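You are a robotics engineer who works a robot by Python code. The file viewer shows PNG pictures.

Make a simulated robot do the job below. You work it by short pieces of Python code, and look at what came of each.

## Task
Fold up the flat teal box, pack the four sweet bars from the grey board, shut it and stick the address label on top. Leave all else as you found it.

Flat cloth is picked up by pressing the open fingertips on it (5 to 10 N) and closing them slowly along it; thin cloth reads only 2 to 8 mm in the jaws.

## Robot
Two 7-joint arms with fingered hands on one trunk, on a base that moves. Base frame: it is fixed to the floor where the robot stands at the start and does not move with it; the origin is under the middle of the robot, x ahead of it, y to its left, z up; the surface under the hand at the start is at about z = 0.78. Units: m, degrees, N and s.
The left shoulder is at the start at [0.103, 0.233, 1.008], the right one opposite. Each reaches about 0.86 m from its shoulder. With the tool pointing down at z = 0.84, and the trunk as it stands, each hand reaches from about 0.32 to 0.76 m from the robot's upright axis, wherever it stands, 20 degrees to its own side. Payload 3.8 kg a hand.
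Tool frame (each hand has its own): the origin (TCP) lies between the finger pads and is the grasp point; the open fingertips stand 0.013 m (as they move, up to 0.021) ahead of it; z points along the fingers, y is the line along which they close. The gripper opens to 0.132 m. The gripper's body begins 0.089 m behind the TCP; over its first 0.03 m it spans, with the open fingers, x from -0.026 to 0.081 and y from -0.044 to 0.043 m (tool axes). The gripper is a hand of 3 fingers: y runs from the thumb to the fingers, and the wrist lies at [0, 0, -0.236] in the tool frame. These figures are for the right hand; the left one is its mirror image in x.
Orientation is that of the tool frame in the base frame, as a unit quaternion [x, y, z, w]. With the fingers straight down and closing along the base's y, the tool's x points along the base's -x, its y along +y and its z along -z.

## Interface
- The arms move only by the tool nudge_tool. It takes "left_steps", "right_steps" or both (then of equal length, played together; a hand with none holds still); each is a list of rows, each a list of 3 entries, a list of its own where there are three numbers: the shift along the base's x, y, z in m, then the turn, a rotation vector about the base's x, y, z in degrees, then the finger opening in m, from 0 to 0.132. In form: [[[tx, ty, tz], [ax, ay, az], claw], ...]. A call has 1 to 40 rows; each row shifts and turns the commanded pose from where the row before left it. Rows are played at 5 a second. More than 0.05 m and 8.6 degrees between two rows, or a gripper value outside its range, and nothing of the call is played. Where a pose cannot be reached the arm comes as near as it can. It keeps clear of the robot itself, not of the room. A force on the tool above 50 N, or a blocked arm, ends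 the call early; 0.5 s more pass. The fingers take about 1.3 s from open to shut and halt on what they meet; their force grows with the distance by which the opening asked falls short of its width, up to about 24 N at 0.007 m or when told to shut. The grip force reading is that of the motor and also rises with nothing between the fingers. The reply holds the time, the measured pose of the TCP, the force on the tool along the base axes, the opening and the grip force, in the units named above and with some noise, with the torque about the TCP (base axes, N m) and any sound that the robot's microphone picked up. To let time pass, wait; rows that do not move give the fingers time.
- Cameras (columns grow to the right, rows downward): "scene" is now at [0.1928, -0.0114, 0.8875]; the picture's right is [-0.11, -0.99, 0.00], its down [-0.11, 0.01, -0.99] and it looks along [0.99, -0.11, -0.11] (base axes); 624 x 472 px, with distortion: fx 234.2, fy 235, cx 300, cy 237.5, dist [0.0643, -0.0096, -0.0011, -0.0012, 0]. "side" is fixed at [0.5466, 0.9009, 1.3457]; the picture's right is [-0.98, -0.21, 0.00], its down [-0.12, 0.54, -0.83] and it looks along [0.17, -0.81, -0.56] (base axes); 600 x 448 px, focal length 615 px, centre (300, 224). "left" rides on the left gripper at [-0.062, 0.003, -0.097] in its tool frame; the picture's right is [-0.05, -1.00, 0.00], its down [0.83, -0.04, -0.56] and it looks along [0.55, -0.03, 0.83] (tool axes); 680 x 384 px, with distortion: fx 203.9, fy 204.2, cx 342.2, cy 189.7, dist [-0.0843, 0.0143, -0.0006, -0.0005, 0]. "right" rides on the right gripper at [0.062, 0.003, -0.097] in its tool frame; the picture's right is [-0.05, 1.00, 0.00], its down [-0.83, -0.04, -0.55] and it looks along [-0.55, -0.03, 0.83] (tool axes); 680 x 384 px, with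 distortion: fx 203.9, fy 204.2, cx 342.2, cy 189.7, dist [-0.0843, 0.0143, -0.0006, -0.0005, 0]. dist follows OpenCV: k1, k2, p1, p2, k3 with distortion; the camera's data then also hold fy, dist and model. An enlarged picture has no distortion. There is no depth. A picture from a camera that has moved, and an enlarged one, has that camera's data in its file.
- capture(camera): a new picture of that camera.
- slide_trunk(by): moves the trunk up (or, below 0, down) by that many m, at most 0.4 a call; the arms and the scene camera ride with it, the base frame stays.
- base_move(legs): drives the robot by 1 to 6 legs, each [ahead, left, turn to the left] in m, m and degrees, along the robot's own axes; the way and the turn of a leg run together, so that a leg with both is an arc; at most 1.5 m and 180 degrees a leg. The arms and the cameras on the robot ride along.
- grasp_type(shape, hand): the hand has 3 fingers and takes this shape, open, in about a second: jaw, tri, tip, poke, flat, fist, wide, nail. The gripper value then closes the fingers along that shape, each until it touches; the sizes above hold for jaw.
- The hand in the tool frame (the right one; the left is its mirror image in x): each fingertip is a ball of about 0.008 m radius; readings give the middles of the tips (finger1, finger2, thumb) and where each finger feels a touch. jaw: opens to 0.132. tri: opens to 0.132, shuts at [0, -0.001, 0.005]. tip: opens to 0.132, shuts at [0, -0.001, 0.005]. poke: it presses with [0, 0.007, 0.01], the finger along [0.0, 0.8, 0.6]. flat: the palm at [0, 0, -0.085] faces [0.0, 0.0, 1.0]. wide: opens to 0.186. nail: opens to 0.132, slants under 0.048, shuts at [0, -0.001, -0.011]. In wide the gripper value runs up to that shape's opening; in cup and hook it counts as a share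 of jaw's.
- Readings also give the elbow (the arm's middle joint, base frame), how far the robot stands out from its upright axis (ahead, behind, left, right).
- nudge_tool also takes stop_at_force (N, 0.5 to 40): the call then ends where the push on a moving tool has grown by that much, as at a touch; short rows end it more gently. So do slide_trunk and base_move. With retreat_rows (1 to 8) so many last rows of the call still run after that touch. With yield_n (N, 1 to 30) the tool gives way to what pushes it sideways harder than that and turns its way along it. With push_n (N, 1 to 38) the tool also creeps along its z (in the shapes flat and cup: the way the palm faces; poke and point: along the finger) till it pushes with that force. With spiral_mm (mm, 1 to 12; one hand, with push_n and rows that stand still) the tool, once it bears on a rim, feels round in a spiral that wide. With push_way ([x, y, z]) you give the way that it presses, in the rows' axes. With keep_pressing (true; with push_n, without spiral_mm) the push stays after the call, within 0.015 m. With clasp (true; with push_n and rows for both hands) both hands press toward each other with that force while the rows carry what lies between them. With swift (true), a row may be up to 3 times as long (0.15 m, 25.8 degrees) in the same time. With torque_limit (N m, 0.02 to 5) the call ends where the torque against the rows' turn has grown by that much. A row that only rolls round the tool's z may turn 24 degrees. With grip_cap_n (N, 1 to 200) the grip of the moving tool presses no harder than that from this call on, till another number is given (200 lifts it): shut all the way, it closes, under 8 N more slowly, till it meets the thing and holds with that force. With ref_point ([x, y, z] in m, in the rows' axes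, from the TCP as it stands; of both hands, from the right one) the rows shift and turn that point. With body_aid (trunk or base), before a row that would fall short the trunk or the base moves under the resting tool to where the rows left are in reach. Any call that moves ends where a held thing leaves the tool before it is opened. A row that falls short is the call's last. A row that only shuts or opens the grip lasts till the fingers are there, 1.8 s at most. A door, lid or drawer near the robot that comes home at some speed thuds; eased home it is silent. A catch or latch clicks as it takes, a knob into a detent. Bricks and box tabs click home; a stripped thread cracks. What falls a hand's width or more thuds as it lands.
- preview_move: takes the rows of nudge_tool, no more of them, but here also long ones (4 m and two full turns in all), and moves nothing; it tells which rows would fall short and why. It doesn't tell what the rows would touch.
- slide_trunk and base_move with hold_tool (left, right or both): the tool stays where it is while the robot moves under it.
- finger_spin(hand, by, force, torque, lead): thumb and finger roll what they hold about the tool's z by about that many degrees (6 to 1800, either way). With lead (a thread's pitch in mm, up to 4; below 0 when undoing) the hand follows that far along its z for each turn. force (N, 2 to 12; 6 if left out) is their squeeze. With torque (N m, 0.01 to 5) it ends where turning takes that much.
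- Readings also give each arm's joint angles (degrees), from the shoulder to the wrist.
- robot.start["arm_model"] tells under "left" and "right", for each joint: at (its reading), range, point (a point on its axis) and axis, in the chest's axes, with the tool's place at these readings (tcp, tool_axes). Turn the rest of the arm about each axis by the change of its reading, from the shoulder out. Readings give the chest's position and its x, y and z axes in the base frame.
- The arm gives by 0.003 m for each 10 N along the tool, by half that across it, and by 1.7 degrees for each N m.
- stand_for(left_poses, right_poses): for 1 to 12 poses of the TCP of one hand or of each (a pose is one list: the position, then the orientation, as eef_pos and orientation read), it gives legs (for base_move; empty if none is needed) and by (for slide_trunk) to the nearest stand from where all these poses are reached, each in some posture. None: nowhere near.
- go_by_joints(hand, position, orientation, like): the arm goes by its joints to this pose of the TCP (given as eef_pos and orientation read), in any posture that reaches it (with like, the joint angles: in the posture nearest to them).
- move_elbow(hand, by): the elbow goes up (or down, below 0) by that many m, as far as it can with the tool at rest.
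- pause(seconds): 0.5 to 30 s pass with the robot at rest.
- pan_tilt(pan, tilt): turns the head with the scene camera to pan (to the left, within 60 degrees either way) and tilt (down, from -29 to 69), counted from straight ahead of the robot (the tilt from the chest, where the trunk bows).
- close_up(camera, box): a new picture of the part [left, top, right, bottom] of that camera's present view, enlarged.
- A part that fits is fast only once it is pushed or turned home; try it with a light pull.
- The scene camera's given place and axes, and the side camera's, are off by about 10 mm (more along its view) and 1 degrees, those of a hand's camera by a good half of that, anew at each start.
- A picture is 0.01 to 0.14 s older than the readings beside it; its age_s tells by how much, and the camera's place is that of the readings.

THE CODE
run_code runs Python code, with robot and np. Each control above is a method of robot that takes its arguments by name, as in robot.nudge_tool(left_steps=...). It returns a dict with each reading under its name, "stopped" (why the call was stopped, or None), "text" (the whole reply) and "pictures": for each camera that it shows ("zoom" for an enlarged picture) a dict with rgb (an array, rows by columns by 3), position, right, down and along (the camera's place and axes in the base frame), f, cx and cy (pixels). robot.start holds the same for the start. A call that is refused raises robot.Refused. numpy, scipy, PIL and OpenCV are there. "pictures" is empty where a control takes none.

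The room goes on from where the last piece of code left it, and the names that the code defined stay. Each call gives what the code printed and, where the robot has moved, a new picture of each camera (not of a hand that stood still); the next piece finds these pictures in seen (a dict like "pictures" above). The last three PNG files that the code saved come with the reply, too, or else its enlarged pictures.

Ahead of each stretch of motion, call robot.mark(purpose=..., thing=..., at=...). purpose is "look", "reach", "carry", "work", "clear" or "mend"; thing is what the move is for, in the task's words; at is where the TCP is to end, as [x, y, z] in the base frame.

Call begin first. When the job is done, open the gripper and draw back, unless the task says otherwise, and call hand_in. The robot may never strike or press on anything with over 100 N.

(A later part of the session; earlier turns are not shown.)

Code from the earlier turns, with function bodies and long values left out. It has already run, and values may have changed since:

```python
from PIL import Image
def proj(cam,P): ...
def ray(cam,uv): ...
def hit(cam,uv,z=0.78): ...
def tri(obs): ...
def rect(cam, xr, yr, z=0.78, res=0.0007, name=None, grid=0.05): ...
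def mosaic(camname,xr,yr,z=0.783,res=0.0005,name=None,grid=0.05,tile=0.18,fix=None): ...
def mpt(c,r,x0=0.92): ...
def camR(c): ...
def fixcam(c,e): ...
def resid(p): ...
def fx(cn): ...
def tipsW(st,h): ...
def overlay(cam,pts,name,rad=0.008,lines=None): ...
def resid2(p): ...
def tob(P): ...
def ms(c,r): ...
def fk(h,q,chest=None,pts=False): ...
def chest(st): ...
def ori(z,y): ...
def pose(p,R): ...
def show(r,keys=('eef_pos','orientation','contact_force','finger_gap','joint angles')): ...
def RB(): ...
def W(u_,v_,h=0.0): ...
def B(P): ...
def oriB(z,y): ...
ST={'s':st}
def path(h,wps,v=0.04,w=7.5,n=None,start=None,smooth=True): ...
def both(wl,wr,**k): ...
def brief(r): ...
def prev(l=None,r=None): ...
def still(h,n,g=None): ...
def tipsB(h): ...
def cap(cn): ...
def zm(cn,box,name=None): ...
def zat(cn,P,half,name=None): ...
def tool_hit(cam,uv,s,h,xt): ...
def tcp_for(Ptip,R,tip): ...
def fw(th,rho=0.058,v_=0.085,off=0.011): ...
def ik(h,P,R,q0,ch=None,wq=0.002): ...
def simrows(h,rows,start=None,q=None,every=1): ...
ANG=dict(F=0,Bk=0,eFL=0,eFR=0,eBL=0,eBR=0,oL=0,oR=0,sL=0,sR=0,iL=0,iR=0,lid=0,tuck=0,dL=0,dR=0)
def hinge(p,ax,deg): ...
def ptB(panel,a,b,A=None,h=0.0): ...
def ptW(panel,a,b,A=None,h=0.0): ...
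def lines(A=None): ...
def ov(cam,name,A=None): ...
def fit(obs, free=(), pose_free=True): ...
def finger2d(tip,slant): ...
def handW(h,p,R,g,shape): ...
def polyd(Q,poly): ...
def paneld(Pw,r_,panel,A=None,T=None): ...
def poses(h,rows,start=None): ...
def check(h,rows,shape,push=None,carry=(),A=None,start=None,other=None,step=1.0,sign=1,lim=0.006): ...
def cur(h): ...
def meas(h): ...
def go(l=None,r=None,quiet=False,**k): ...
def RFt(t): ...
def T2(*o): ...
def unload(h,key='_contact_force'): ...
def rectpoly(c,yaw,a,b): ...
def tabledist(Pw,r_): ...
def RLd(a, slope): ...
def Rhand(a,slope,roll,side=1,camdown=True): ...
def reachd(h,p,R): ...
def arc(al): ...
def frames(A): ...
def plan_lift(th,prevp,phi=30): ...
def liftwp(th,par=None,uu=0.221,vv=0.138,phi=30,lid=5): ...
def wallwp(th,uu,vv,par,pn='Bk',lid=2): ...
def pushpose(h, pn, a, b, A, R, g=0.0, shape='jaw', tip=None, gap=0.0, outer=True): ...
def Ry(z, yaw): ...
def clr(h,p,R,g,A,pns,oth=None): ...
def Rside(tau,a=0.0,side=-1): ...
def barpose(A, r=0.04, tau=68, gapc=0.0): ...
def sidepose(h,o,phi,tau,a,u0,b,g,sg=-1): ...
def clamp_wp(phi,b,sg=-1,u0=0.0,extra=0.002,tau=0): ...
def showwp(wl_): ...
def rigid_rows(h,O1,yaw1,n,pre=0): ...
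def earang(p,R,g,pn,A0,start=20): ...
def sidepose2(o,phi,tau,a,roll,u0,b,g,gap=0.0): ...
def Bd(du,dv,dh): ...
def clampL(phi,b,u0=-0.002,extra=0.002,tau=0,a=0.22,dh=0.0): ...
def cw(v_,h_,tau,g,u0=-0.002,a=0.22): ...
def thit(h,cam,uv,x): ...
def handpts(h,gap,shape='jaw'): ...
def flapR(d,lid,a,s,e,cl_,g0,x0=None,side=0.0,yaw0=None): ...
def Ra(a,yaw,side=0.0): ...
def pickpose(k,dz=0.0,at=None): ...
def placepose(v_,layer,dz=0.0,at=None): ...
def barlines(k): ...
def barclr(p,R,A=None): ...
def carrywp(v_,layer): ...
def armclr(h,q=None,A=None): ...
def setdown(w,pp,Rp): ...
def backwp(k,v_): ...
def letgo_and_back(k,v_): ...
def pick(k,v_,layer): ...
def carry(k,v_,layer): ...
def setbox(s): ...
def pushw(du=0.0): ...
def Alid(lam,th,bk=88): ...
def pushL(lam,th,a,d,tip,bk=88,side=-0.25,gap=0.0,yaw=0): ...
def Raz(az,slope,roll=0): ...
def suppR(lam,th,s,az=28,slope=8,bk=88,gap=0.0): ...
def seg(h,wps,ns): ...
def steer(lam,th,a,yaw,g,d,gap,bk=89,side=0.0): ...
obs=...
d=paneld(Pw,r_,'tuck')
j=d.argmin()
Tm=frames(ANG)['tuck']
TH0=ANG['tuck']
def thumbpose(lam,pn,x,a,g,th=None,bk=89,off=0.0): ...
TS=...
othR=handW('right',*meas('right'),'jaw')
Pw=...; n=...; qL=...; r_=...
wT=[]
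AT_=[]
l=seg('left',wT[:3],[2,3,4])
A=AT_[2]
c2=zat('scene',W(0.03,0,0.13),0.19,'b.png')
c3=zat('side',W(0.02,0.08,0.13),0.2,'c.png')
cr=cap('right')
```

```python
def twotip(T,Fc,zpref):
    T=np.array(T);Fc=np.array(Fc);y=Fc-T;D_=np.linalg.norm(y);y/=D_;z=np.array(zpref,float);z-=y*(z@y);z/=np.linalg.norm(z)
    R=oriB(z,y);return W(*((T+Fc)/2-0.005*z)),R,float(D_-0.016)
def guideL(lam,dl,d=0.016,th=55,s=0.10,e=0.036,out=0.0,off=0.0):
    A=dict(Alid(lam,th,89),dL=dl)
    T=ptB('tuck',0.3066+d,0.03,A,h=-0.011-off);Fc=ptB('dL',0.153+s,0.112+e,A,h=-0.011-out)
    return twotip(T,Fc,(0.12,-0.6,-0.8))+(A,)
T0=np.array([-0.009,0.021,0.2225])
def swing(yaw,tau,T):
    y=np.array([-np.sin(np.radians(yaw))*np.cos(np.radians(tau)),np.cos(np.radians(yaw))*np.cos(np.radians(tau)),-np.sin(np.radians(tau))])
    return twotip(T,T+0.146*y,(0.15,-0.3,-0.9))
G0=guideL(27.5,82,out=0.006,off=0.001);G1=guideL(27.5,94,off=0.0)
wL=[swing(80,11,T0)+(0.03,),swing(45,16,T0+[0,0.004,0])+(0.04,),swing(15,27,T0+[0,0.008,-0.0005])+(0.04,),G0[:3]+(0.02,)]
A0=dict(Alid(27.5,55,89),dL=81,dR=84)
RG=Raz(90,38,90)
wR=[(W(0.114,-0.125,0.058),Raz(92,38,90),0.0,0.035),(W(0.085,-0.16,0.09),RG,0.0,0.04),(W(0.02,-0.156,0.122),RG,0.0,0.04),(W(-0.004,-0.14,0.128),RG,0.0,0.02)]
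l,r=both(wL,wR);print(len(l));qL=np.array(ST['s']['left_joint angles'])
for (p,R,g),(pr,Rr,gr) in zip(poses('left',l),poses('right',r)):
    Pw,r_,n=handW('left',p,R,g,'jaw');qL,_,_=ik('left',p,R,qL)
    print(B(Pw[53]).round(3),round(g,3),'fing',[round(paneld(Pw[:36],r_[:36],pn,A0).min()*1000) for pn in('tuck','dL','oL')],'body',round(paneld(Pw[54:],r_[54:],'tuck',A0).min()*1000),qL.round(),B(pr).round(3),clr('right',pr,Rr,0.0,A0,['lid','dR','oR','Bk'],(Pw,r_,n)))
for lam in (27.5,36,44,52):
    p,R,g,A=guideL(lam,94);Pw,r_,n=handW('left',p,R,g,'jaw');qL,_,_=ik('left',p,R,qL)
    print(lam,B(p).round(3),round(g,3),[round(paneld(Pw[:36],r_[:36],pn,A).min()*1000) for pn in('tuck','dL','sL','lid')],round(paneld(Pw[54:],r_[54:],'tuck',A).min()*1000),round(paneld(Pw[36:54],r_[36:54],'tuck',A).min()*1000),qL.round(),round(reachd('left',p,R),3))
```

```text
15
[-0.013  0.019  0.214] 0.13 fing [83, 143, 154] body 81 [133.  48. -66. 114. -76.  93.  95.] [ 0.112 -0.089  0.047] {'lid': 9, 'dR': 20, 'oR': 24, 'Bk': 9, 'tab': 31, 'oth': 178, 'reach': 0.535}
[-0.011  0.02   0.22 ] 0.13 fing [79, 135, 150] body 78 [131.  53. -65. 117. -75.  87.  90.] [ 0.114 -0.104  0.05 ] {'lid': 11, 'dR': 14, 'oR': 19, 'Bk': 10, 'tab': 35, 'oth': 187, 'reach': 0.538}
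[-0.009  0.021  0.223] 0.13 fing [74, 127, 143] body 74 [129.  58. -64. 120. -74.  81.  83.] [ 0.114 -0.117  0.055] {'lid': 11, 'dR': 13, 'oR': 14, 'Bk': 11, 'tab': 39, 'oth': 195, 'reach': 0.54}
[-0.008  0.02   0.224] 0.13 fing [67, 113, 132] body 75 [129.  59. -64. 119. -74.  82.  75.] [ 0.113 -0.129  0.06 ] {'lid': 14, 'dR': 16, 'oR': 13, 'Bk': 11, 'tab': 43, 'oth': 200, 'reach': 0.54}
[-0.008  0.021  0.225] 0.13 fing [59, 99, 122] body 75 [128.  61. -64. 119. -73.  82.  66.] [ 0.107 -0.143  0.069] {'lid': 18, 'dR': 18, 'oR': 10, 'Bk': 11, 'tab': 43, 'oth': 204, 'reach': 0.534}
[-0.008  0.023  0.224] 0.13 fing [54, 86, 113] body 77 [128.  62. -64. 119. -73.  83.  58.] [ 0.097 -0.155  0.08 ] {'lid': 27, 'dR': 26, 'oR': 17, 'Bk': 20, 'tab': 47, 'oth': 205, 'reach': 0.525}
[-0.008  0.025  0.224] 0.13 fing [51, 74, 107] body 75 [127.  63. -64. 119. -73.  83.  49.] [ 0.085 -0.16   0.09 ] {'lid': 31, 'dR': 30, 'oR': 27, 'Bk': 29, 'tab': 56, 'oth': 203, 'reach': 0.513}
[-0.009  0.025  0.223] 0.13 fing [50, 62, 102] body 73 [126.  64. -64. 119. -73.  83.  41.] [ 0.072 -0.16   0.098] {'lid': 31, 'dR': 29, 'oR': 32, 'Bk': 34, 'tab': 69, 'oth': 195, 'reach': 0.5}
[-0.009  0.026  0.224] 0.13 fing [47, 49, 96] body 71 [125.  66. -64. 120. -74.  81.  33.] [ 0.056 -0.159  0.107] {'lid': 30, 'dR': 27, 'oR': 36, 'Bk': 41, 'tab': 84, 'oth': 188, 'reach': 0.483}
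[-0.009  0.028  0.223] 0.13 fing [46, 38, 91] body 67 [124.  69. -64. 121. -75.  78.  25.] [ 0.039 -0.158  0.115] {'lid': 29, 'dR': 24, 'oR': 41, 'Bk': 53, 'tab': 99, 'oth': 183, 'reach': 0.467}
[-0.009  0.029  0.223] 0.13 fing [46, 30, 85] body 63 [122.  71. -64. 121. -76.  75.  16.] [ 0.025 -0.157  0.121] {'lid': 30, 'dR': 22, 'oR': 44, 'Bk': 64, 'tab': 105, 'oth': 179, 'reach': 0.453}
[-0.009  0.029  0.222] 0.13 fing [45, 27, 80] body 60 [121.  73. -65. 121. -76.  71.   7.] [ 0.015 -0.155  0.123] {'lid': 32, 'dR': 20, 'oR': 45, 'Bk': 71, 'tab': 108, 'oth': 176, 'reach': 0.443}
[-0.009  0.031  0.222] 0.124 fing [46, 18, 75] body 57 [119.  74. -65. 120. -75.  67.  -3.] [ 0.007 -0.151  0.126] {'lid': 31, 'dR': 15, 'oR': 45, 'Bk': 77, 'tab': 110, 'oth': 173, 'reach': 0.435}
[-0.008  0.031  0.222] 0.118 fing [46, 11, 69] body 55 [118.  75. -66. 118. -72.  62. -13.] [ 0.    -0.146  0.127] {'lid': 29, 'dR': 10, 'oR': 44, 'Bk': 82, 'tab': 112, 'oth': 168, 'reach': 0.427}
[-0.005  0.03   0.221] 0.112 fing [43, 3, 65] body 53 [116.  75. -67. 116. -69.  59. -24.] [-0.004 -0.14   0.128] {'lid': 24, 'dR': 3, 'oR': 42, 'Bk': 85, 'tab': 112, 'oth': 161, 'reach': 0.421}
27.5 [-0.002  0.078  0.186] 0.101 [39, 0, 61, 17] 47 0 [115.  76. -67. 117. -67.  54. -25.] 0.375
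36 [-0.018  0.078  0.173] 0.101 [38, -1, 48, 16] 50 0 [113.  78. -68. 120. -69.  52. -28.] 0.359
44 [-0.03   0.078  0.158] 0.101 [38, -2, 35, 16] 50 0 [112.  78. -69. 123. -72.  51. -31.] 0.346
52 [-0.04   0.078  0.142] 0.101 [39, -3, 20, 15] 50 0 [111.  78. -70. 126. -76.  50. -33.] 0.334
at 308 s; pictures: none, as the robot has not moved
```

```python
T0=np.array([-0.012,0.021,0.2225]);G0=guideL(27.5,82,d=0.02,out=0.007,off=0.001)
wL=[swing(80,11,T0)+(0.03,),swing(45,16,T0+[0,0.004,0])+(0.04,),swing(15,27,T0+[0,0.008,-0.0005])+(0.04,),G0[:3]+(0.02,)]
wR[-1]=(W(-0.004,-0.142,0.128),RG,0.0,0.02)
l,r=both(wL,wR)
robot.mark(purpose='mend',thing='dust flaps of the lid (they landed on the side walls)',at=list(map(float,G0[0])))
res=go(l=l,r=r);print(tipsB('left'),tipsB('right'))
A=dict(G0[3],dR=84)
c2=zat('scene',W(0.03,0,0.13),0.19,'b.png');ov(c2,'b.png',A)
c3=zat('side',W(0.02,0.08,0.13),0.2,'c.png');ov(c3,'c.png',A)
```

```text
left B [-0.0036  0.0837  0.1891] z [ 0.12 -0.6  -0.79] y [ 0.1   0.8  -0.59] F [-0.8, -0.7, 2.8] gap 0.1118 gf 0.0 q [ 99.  68. -43. 115. -77.  72. -21.]
right B [-0.0031 -0.1421  0.1252] z [-0.    0.78 -0.62] y [0.   0.62 0.78] F [-0.3, 0.0, 0.3] gap 0.0 gf 23.9 q [ 66.  79. -25. 104. 126. -71. -56.]
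t 312.4 stopped None ['left_touch: [-, -, [0.0022, -0.0584, 0.0113]]', "left joints allow a turn about the tool's z of: [150.0, -200.0]", "right joints allow a turn about the tool's z of: [240.0, -130.0]"]
[[ 0.015   0.1277  0.1499]
 [-0.0088  0.1282  0.1458]
 [-0.0095  0.0292  0.2225]] [[-0.015  -0.1362  0.1244]
 [ 0.0089 -0.1359  0.1239]
 [-0.003  -0.1418  0.1224]]
at 314 s; pictures: scene, right, left, side, b.png, c.png
```

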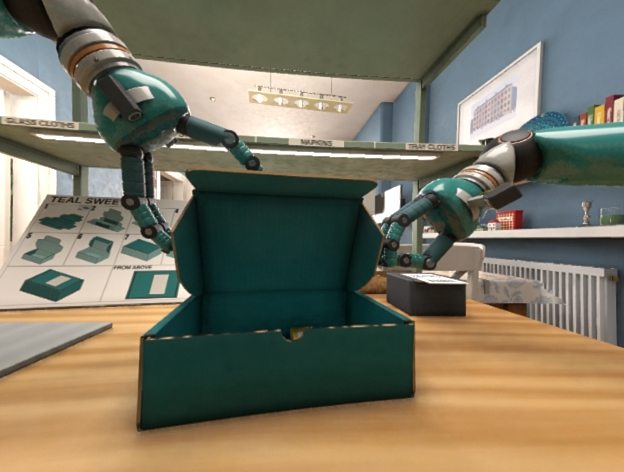

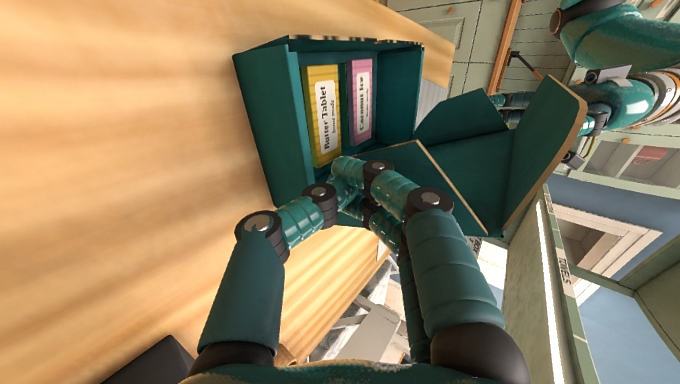

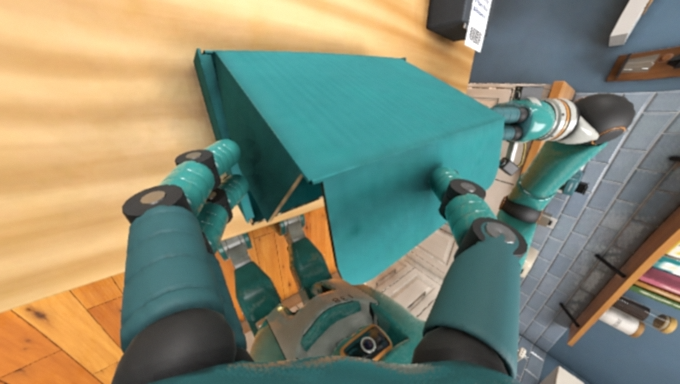

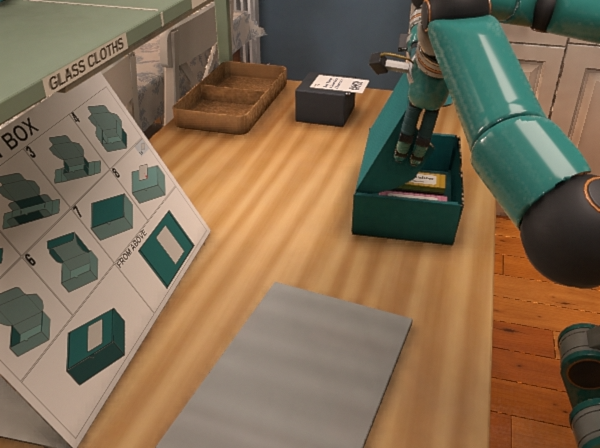

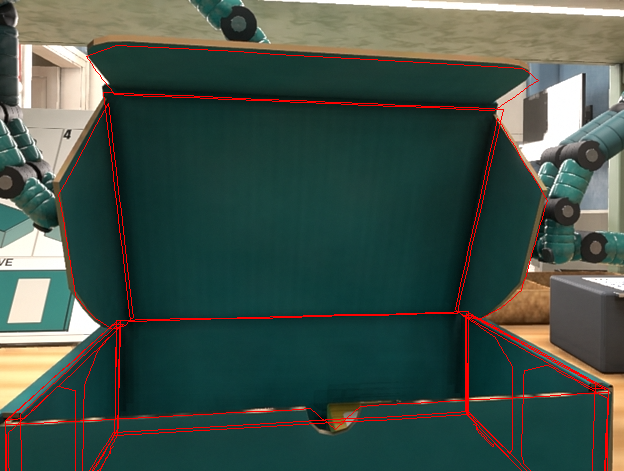

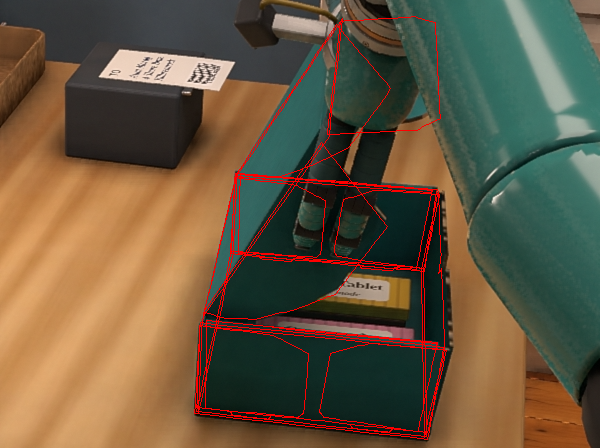

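```python
import inspect
from PIL import Image
ims=[]
for cn in ['scene','side','left','right']:
    c=cap(cn); ims.append(c['rgb'])
Wd=max(i.shape[1] for i in ims)
def pad(i,H,W_): 
    o=np.zeros((H,W_,3),np.uint8);o[:i.shape[0],:i.shape[1]]=i;return o
top=np.hstack([pad(ims[0],472,680),pad(ims[1],472,680)]);bot=np.hstack([ims[2],ims[3]])
Image.fromarray(np.vstack([top,bot])).save('all.png')
zat('scene',W(0.0,0,0.13),0.2,'z1.png');zat('side',W(0.0,0,0.13),0.22,'z2.png')
print(tipsB('left'),tipsB('right'))
print(ST['s']['text'][:3000])
```

```text
[[ 0.015   0.1277  0.1499]
 [-0.0088  0.1282  0.1458]
 [-0.0095  0.0292  0.2225]] [[-0.015  -0.1362  0.1244]
 [ 0.0089 -0.1359  0.1239]
 [-0.003  -0.1418  0.1224]]
time: 312.4
left_eef_pos: [0.5558, 0.0488, 0.9721]
left_orientation: [0.02, 0.946, -0.313, 0.075]
left_contact_force: [-0.8, -0.7, 2.8]
left_ft_torque: [-0.09, -0.01, 0.0]
left_finger_gap: 0.1118
left_grasp_force: 0.0
left_shape: jaw
left_fingertips: [[-0.0119, 0.0602, 0.007], [0.0122, 0.0606, 0.0071], [0.0002, -0.064, 0.0054]]
left_touch: [-, -, [0.0022, -0.0584, 0.0113]]
left_joint angles: [99.4, 67.9, -43.1, 115.3, -77.3, 72.4, -20.9]
left_elbow: [0.4076, 0.4452, 1.0538]
right_eef_pos: [0.5603, -0.177, 0.9082]
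right_orientation: [-0.007, 0.9, 0.435, -0.007]
right_contact_force: [-0.3, 0.0, 0.3]
right_ft_torque: [0.01, -0.01, 0.04]
right_finger_gap: 0.0
right_grasp_force: 23.9
right_shape: jaw
right_fingertips: [[0.0119, 0.003, 0.0052], [-0.012, 0.0029, 0.0056], [-0.0001, -0.002, 0.002]]
right_joint angles: [66.0, 78.8, -24.6, 104.3, 126.2, -70.9, -56.0]
right_elbow: [0.3157, -0.5205, 0.9989]
left joints allow a turn about the tool's z of: [150.0, -200.0]
right joints allow a turn about the tool's z of: [240.0, -130.0]
trunk travel left (down, up): [-0.351, 0.131]
robot x, y, heading: [0.0713, 0.0002, -0.2]
stands out: [0.558, 0.28, 0.517, 0.591]
chest position: [0.1165, 0.0005, 1.0485]
chest axes: [[0.8736, 0.0, -0.4866], [0.0001, 1.0, 0.0001], [0.4866, -0.0001, 0.8736]]
head pan, tilt: [-8.0, 0.0]
at 319 s; pictures: all.png, z1.png, z2.png
```

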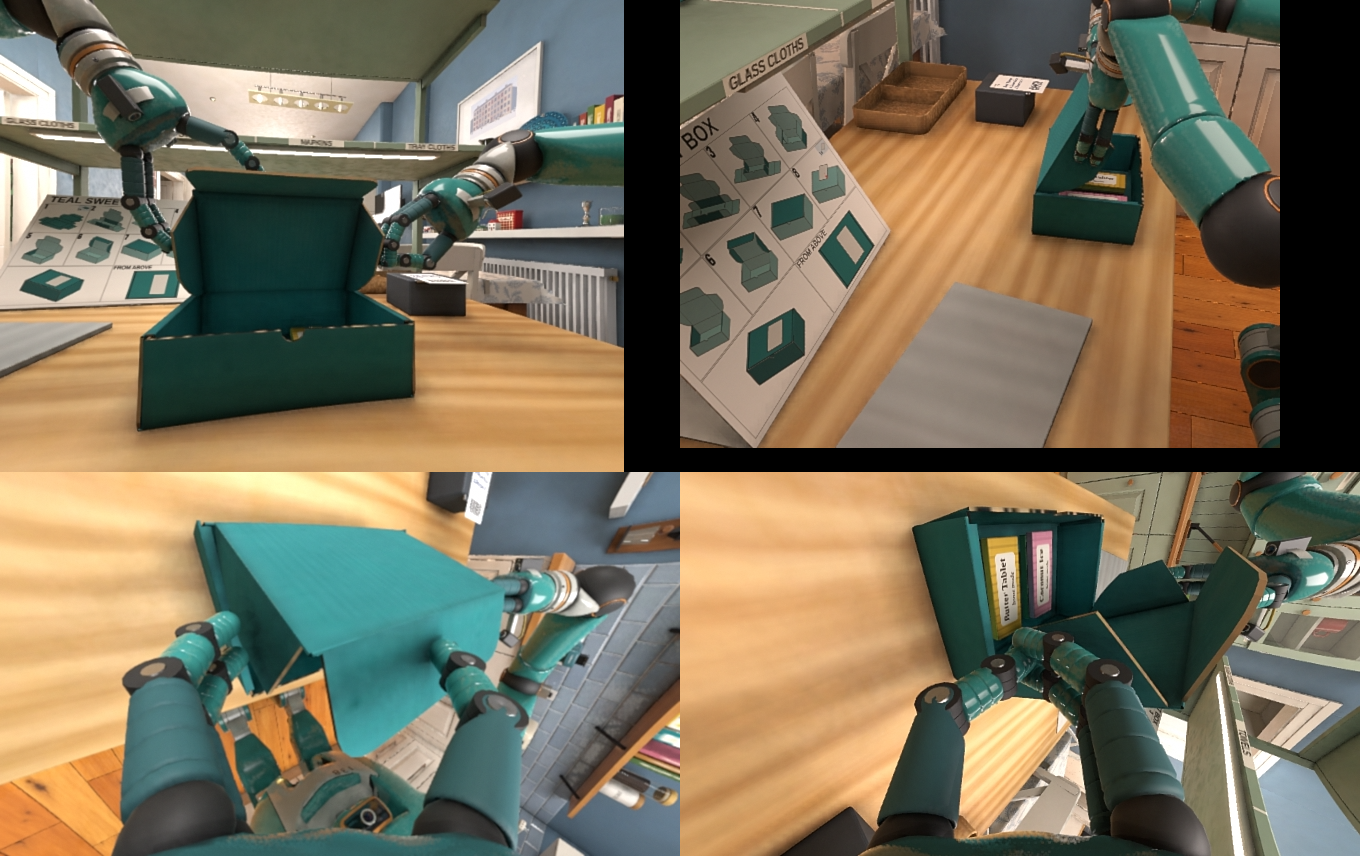

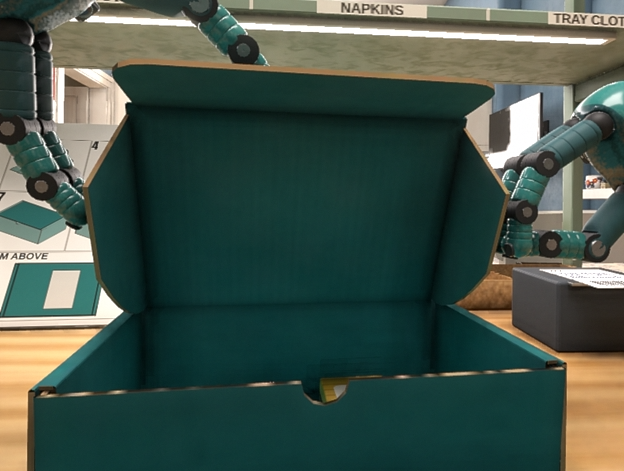

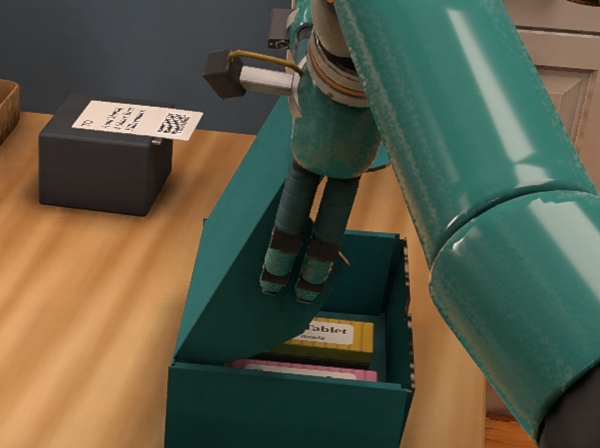

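```python
print('cur L',B(cur('left')[0]),cur('left')[2],'R',B(cur('right')[0]))
for lam,dl in [(27.5,82),(27.5,94),(36,94),(44,94),(52,94)]:
    p,R,g,A=guideL(lam,dl,d=0.02,off=0.001)
    A=dict(A,dR=94)
    print(lam,dl,B(p).round(4),round(g,4),clr('left',p,R,g,A,['lid','tuck','dL','oL','sL']), 'fing',B(p+R.apply([0,g/2+0.008,0.005])).round(4),'thumb',B(p+R.apply([0,-g/2-0.008,0.005])).round(4))
    for hh in (0.125,0.115,0.108):
        pr=W(-0.003,-0.1255,hh)
        print('    R',hh,clr('right',pr,RG,0.0,A,['lid','dR','oR','sR','tuck']))
```

```text
cur L [-0.0029  0.0847  0.1877] 0.11298634025156097 R [-0.004 -0.142  0.128]
27.5 82 [-0.0033  0.0813  0.1874] 0.1077 {'lid': 14, 'tuck': 1, 'dL': -1, 'oL': 64, 'sL': 62, 'tab': 138, 'reach': 0.381} fing [0.0037 0.1264 0.1453] thumb [-0.0091  0.03    0.2218]
    R 0.125 {'lid': 12, 'dR': -2, 'oR': 36, 'sR': 35, 'tuck': 26, 'tab': 109, 'reach': 0.422}
    R 0.115 {'lid': 14, 'dR': -2, 'oR': 26, 'sR': 25, 'tuck': 34, 'tab': 99, 'reach': 0.421}
    R 0.108 {'lid': 17, 'dR': -2, 'oR': 19, 'sR': 18, 'tuck': 40, 'tab': 92, 'reach': 0.421}
27.5 94 [-0.0043  0.0778  0.1867] 0.1024 {'lid': 14, 'tuck': 1, 'dL': -1, 'oL': 63, 'sL': 61, 'tab': 138, 'reach': 0.378} fing [0.0017 0.119  0.1443] thumb [-0.0091  0.03    0.2218]
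    R 0.125 {'lid': 12, 'dR': -2, 'oR': 36, 'sR': 35, 'tuck': 26, 'tab': 109, 'reach': 0.422}
    R 0.115 {'lid': 14, 'dR': -2, 'oR': 26, 'sR': 25, 'tuck': 34, 'tab': 99, 'reach': 0.421}
    R 0.108 {'lid': 17, 'dR': -2, 'oR': 19, 'sR': 18, 'tuck': 40, 'tab': 92, 'reach': 0.421}
36 94 [-0.0196  0.0778  0.1731] 0.1024 {'lid': 14, 'tuck': 1, 'dL': -2, 'oL': 50, 'sL': 48, 'tab': 124, 'reach': 0.362} fing [-0.0081  0.119   0.1319] thumb [-0.0302  0.03    0.2069]
    R 0.125 {'lid': 5, 'dR': -3, 'oR': 36, 'sR': 35, 'tuck': 18, 'tab': 109, 'reach': 0.422}
    R 0.115 {'lid': 7, 'dR': -3, 'oR': 26, 'sR': 25, 'tuck': 24, 'tab': 99, 'reach': 0.421}
    R 0.108 {'lid': 8, 'dR': -2, 'oR': 19, 'sR': 18, 'tuck': 30, 'tab': 92, 'reach': 0.421}
44 94 [-0.0322  0.0777  0.1584] 0.1024 {'lid': 14, 'tuck': 1, 'dL': -2, 'oL': 36, 'sL': 34, 'tab': 111, 'reach': 0.348} fing [-0.0155  0.119   0.119 ] thumb [-0.0478  0.03    0.1902]
    R 0.125 {'lid': 1, 'dR': -4, 'oR': 36, 'sR': 35, 'tuck': 15, 'tab': 109, 'reach': 0.422}
    R 0.115 {'lid': 3, 'dR': -4, 'oR': 26, 'sR': 25, 'tuck': 18, 'tab': 99, 'reach': 0.421}
    R 0.108 {'lid': 4, 'dR': -3, 'oR': 19, 'sR': 18, 'tuck': 22, 'tab': 92, 'reach': 0.421}
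52 94 [-0.0425  0.0776  0.1421] 0.1024 {'lid': 14, 'tuck': 1, 'dL': -3, 'oL': 22, 'sL': 20, 'tab': 97, 'reach': 0.335} fing [-0.021   0.119   0.1052] thumb [-0.0629  0.03    0.1712]
    R 0.125 {'lid': -3, 'dR': -5, 'oR': 36, 'sR': 35, 'tuck': 23, 'tab': 109, 'reach': 0.422}
    R 0.115 {'lid': -1, 'dR': -4, 'oR': 26, 'sR': 25, 'tuck': 24, 'tab': 99, 'reach': 0.421}
    R 0.108 {'lid': 0, 'dR': -4, 'oR': 19, 'sR': 18, 'tuck': 24, 'tab': 92, 'reach': 0.421}
at 319 s; pictures: none, as the robot has not moved
```

```python
G1=guideL(28,94,d=0.02,off=0.001);G2=guideL(34,94,d=0.02,off=0.001)
l=seg('left',[G1[:3],G2[:3]],[3,3])
r=seg('right',[(W(-0.003,-0.1255,0.125),RG,0.0),(W(-0.005,-0.1255,0.120),RG,0.0)],[3,3])
robot.mark(purpose='work',thing='box lid and dust flaps',at=list(map(float,G2[0])))
res=go(l,r,stop_at_force=7)
print(tipsB('left').round(4),tipsB('right').round(4))
zat('scene',W(0.055,0.113,0.085),0.045,'z1.png');zat('scene',W(0.055,-0.113,0.085),0.045,'z2.png')
```

```text
left B [-0.0178  0.0773  0.178 ] z [ 0.1  -0.66 -0.74] y [ 0.16  0.75 -0.64] F [-0.6, 0.5, 3.2] gap 0.0964 gf 2.2 q [ 94.  69. -41. 119. -78.  67. -24.]
right B [-0.0041 -0.1241  0.1176] z [-0.01  0.78 -0.62] y [0.   0.62 0.78] F [0.0, -0.4, -0.4] gap 0.0 gf 24.1 q [ 67.  77. -26. 106. 124. -69. -54.]
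t 321.5 stopped None ['left_touch: [[-0.0143, 0.0502, 0.0094], -, [0.0009, -0.0531, 0.0097]]', 'right_touch: [-, [-0.0126, 0.0234, -0.0024], -]', "left joints allow a turn about the tool's z of: [150.0, -200.0]", "right joints allow a turn about the tool's z of: [240.0, -130.0]"]
[[ 0.0037  0.1142  0.1397]
 [-0.0198  0.1142  0.1374]
 [-0.0263  0.0302  0.2111]] [[-0.0164 -0.1198  0.1165]
 [ 0.0085 -0.1208  0.1163]
 [-0.0044 -0.1234  0.1164]]
at 323 s; pictures: scene, right, left, side, z1.png, z2.png
```

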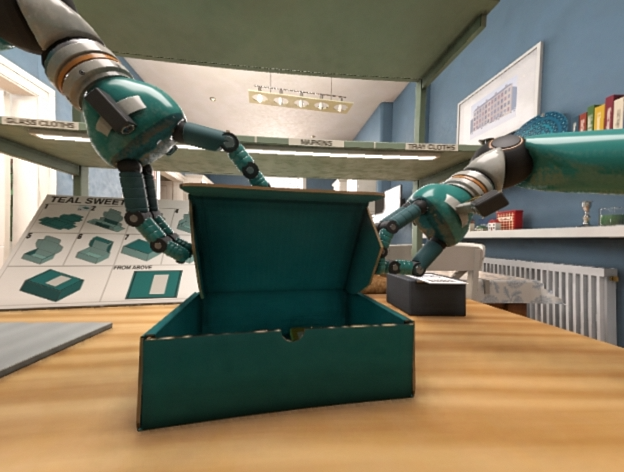

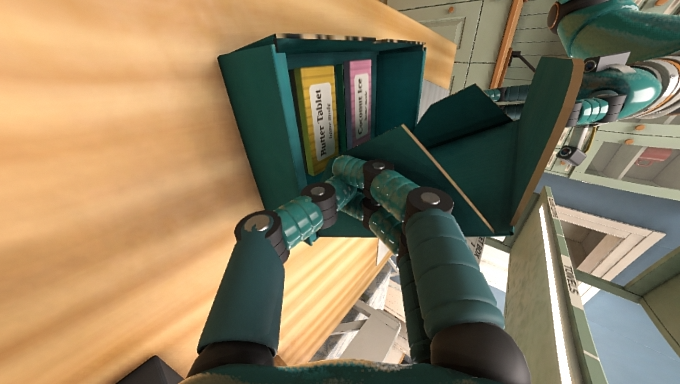

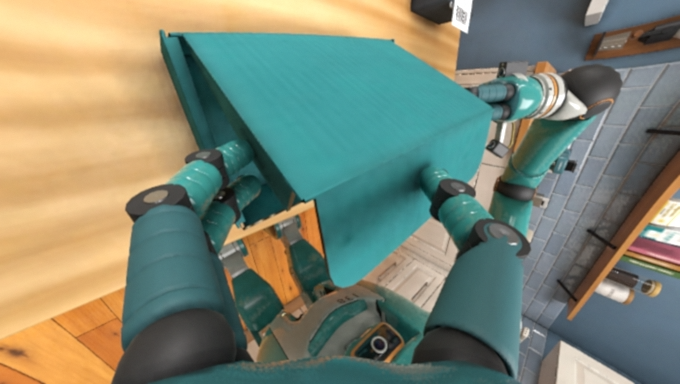

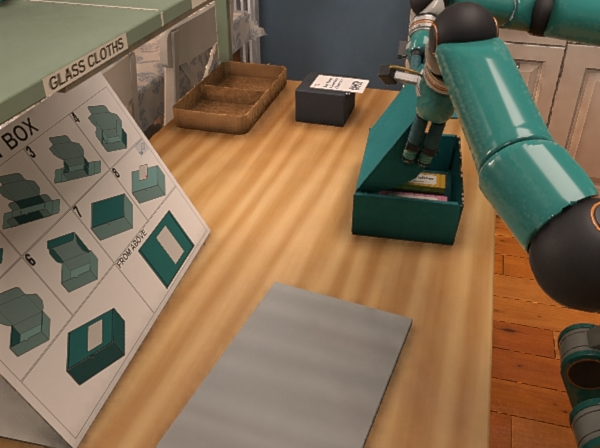

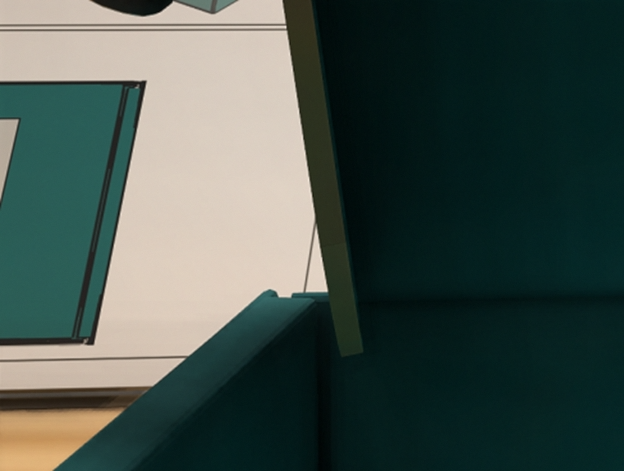

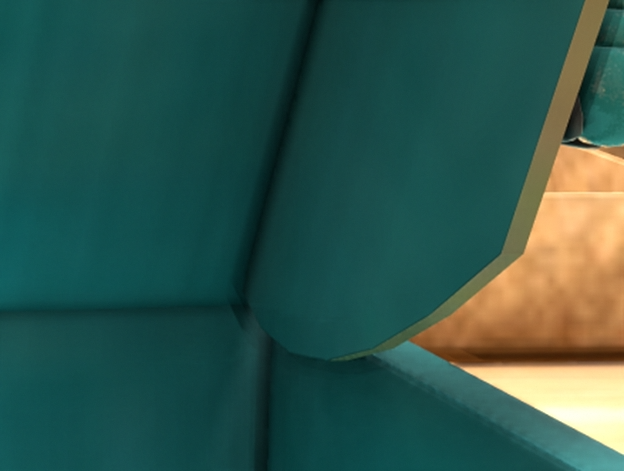

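```python
zat('right',W(0.045,-0.113,0.080),0.05,'z1.png')
c=zat('scene',W(0.02,-0.113,0.11),0.08,'z2.png')
A=dict(Alid(34,54,88),dL=102,dR=92)
ov(c,'z3.png',A)
print(ST['s']['right_touch'])
```

```text
[None, [-0.0126, 0.0234, -0.0024], None]
at 326 s; pictures: z1.png, z2.png, z3.png
```

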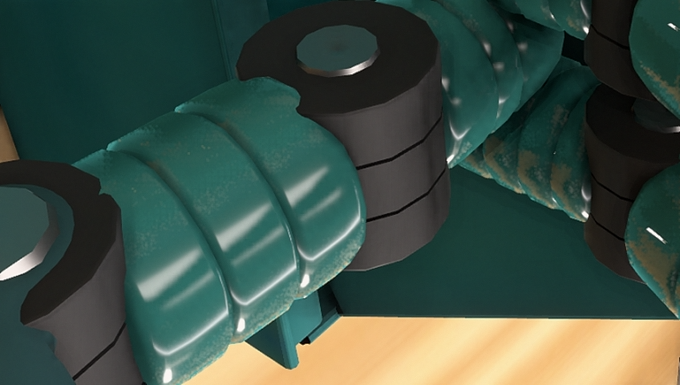

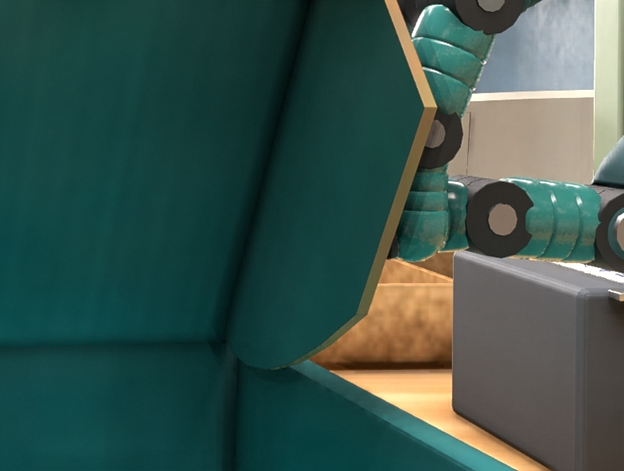

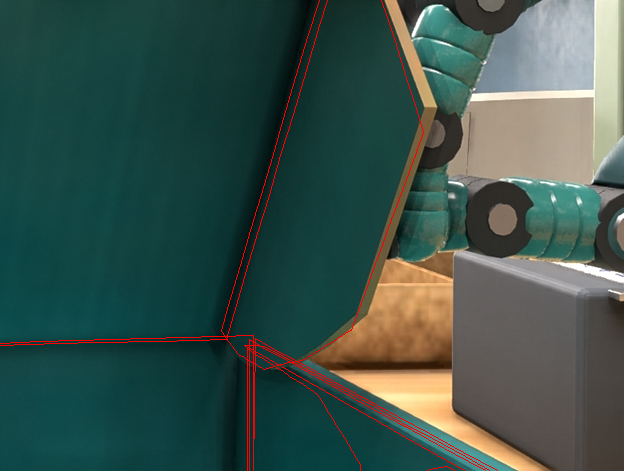

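```python
G3=guideL(43,94,d=0.02,off=0.001);G4=guideL(52,94,d=0.02,off=0.001)
l=seg('left',[G3[:3],G4[:3]],[3,3])
r=seg('right',[(W(-0.008,-0.1245,0.113),RG,0.0),(W(-0.012,-0.1255,0.106),RG,0.0)],[3,3])
print(armclr('left'),armclr('right'))
robot.mark(purpose='work',thing='box lid and dust flaps',at=list(map(float,G4[0])))
res=go(l,r,stop_at_force=6)
print(tipsB('left').round(4),tipsB('right').round(4),res['left_elbow'],res['right_elbow'])
c=zat('scene',W(0.0,0,0.11),0.17,'z1.png')
```

```text
(array([0.4  , 0.456, 1.038]), {'lid': 164, 'tuck': 131, 'dL': 160, 'dR': 343}) (array([ 0.323, -0.512,  0.99 ]), {'lid': 170, 'tuck': 163, 'dL': 386, 'dR': 163})
left B [-0.0442  0.076   0.1432] z [ 0.11 -0.63 -0.77] y [ 0.35  0.75 -0.56] F [-0.3, 1.6, 2.3] gap 0.0983 gf 0.7 q [ 91.  69. -43. 126. -83.  66. -31.]
right B [-0.0113 -0.1251  0.1037] z [-0.01  0.78 -0.62] y [0.   0.62 0.78] F [-0.5, -0.4, -0.5] gap 0.0 gf 23.8 q [ 64.  77. -26. 107. 123. -68. -55.]
t 328.7 stopped None ['left_touch: [[-0.0146, 0.0519, 0.0078], -, [-0.0001, -0.0538, 0.01]]', "left joints allow a turn about the tool's z of: [140.0, -200.0]", "right joints allow a turn about the tool's z of: [250.0, -120.0]"]
[[-0.0131  0.1132  0.1112]
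 [-0.0352  0.1166  0.1031]
 [-0.0645  0.0291  0.173 ]] [[-0.0229 -0.1209  0.1016]
 [ 0.0008 -0.1211  0.1015]
 [-0.0116 -0.1244  0.1025]] [0.3933, 0.4558, 1.0285] [0.3152, -0.5146, 0.9835]
at 329 s; pictures: scene, right, left, side, z1.png
```

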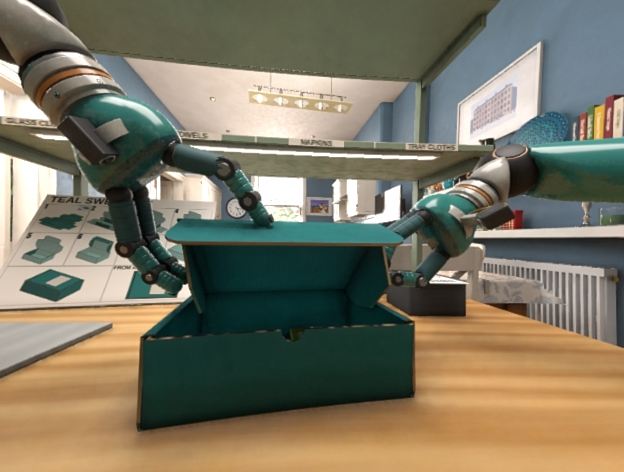

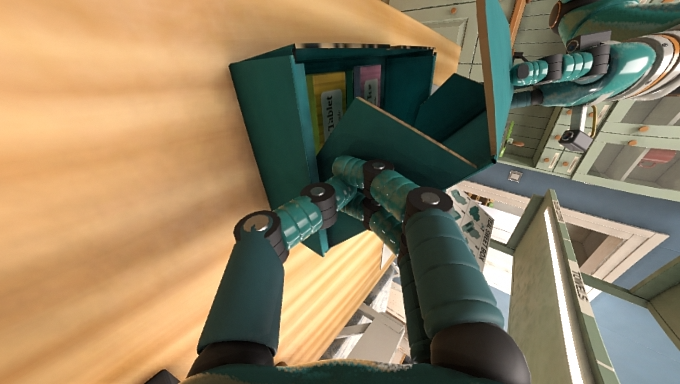

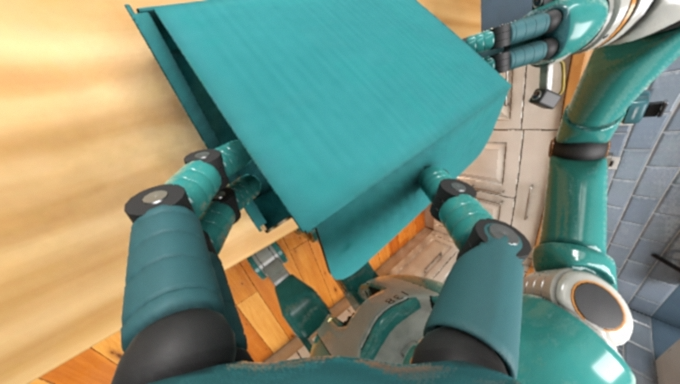

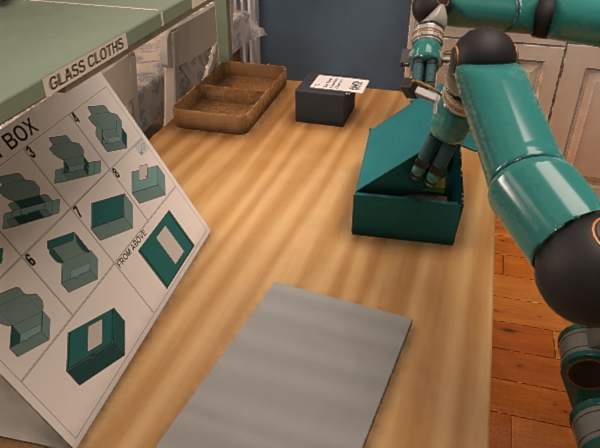

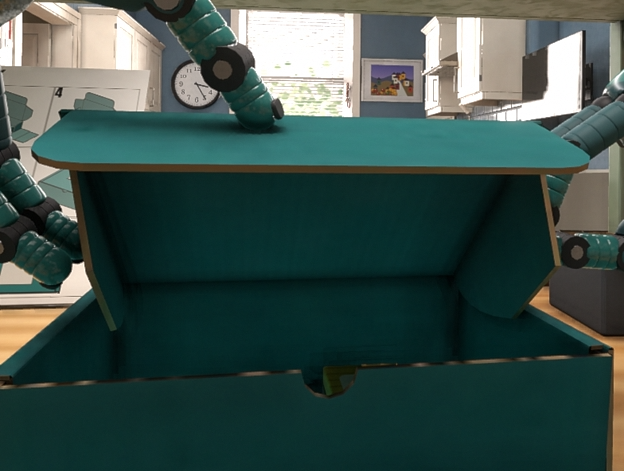

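```python
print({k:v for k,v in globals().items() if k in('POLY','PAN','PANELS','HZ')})
A=dict(Alid(52,56,88),dL=100,dR=90)
cs=zat('scene',W(0.0,0,0.11),0.17);cr=cap('right');cl=cap('left')
ov(cs,'z1.png',A)
czr=zm('right',[200,0,560,280]);ov(czr,'z2.png',A)
czl=zm('left',[100,0,540,300]);ov(czl,'z3.png',A)
```

```text
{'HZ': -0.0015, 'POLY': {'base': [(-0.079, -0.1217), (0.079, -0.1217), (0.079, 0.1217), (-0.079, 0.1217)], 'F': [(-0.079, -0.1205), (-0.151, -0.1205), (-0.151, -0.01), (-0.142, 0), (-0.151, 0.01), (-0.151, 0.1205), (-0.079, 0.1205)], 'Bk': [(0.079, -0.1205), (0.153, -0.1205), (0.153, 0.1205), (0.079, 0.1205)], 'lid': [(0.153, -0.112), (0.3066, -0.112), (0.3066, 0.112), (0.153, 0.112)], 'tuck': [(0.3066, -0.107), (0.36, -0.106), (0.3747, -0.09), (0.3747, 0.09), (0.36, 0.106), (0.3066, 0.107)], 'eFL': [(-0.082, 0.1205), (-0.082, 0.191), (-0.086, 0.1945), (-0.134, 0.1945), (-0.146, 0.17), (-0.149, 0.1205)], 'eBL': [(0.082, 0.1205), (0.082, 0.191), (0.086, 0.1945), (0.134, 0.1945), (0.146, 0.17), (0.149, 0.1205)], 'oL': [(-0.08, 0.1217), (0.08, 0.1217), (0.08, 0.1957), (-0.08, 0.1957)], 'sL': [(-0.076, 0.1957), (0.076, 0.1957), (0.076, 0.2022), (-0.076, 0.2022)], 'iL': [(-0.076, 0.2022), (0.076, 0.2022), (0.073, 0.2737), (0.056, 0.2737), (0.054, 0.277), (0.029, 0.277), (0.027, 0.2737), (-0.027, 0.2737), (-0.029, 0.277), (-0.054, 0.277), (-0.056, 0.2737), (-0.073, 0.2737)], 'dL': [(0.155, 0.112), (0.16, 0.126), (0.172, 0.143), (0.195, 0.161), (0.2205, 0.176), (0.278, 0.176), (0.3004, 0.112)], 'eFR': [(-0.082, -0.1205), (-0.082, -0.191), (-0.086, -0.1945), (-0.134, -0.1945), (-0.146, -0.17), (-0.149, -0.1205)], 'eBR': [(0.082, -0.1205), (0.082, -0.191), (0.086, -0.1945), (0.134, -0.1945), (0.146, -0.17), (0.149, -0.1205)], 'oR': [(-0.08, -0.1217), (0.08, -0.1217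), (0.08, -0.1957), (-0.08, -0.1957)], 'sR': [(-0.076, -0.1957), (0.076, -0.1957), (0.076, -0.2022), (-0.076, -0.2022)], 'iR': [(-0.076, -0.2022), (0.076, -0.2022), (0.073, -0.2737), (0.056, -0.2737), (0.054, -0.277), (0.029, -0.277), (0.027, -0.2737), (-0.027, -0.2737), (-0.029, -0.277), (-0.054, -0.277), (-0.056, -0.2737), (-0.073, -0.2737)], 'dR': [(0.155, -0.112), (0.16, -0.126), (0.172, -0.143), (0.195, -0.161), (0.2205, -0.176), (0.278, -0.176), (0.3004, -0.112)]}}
at 334 s; pictures: z1.png, z2.png, z3.png
```

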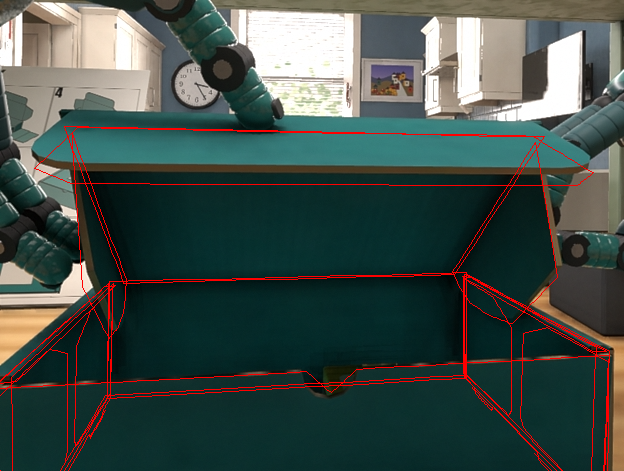

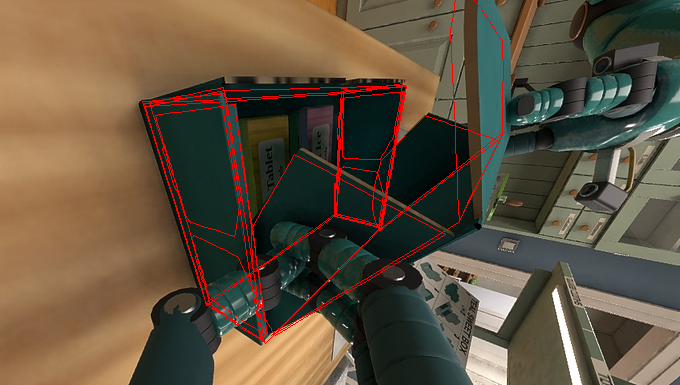

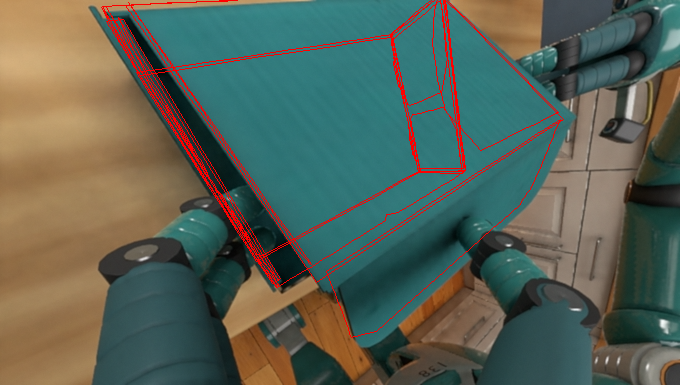

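```python
ANG.update(Alid(50,57,88));ANG['dL']=100;ANG['dR']=90
obs=[(czr,(481,228),'lid',0.3066,-0.112,-0.003),(cs,(60,111),'lid',0.3066,0.112,-0.003),(czl,(323,291),'lid',0.3066,0.112,-0.003),(czl,(573,119),'lid',0.3066,-0.112,-0.003),
(czr,(300,149),'dR',0.278,-0.176,-0.0015),(cs,(559,266),'dR',0.278,-0.176,-0.003),(cs,(300,170),'tuck',0.3747,0.027,-0.0015)]
fit(obs,free=('lid','tuck','dR','Bk'),pose_free=False)
print('lam',ANG['lid']+ANG['Bk']-90)
ov(cs,'z1.png');ov(czr,'z2.png');ov(czl,'z3.png')
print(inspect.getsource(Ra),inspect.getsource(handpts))
```

```text
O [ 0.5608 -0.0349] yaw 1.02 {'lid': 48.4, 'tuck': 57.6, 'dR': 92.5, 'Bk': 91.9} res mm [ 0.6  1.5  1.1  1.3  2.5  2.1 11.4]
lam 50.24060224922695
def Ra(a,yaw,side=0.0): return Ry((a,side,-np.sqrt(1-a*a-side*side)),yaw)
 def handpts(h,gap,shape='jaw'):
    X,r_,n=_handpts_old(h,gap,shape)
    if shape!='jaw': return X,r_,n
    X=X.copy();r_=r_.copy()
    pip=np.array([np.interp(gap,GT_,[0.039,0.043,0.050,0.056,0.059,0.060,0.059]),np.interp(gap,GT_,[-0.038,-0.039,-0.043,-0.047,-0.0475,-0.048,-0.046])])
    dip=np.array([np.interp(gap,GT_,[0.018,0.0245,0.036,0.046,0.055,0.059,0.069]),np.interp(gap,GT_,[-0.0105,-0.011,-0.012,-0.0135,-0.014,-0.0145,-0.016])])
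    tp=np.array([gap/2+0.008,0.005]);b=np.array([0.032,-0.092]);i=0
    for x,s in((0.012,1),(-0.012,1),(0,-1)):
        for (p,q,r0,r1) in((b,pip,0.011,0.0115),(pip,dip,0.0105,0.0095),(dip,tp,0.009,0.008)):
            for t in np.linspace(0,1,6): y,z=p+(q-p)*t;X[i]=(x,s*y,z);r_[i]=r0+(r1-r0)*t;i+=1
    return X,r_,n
at 334 s; pictures: z1.png, z2.png, z3.png
```

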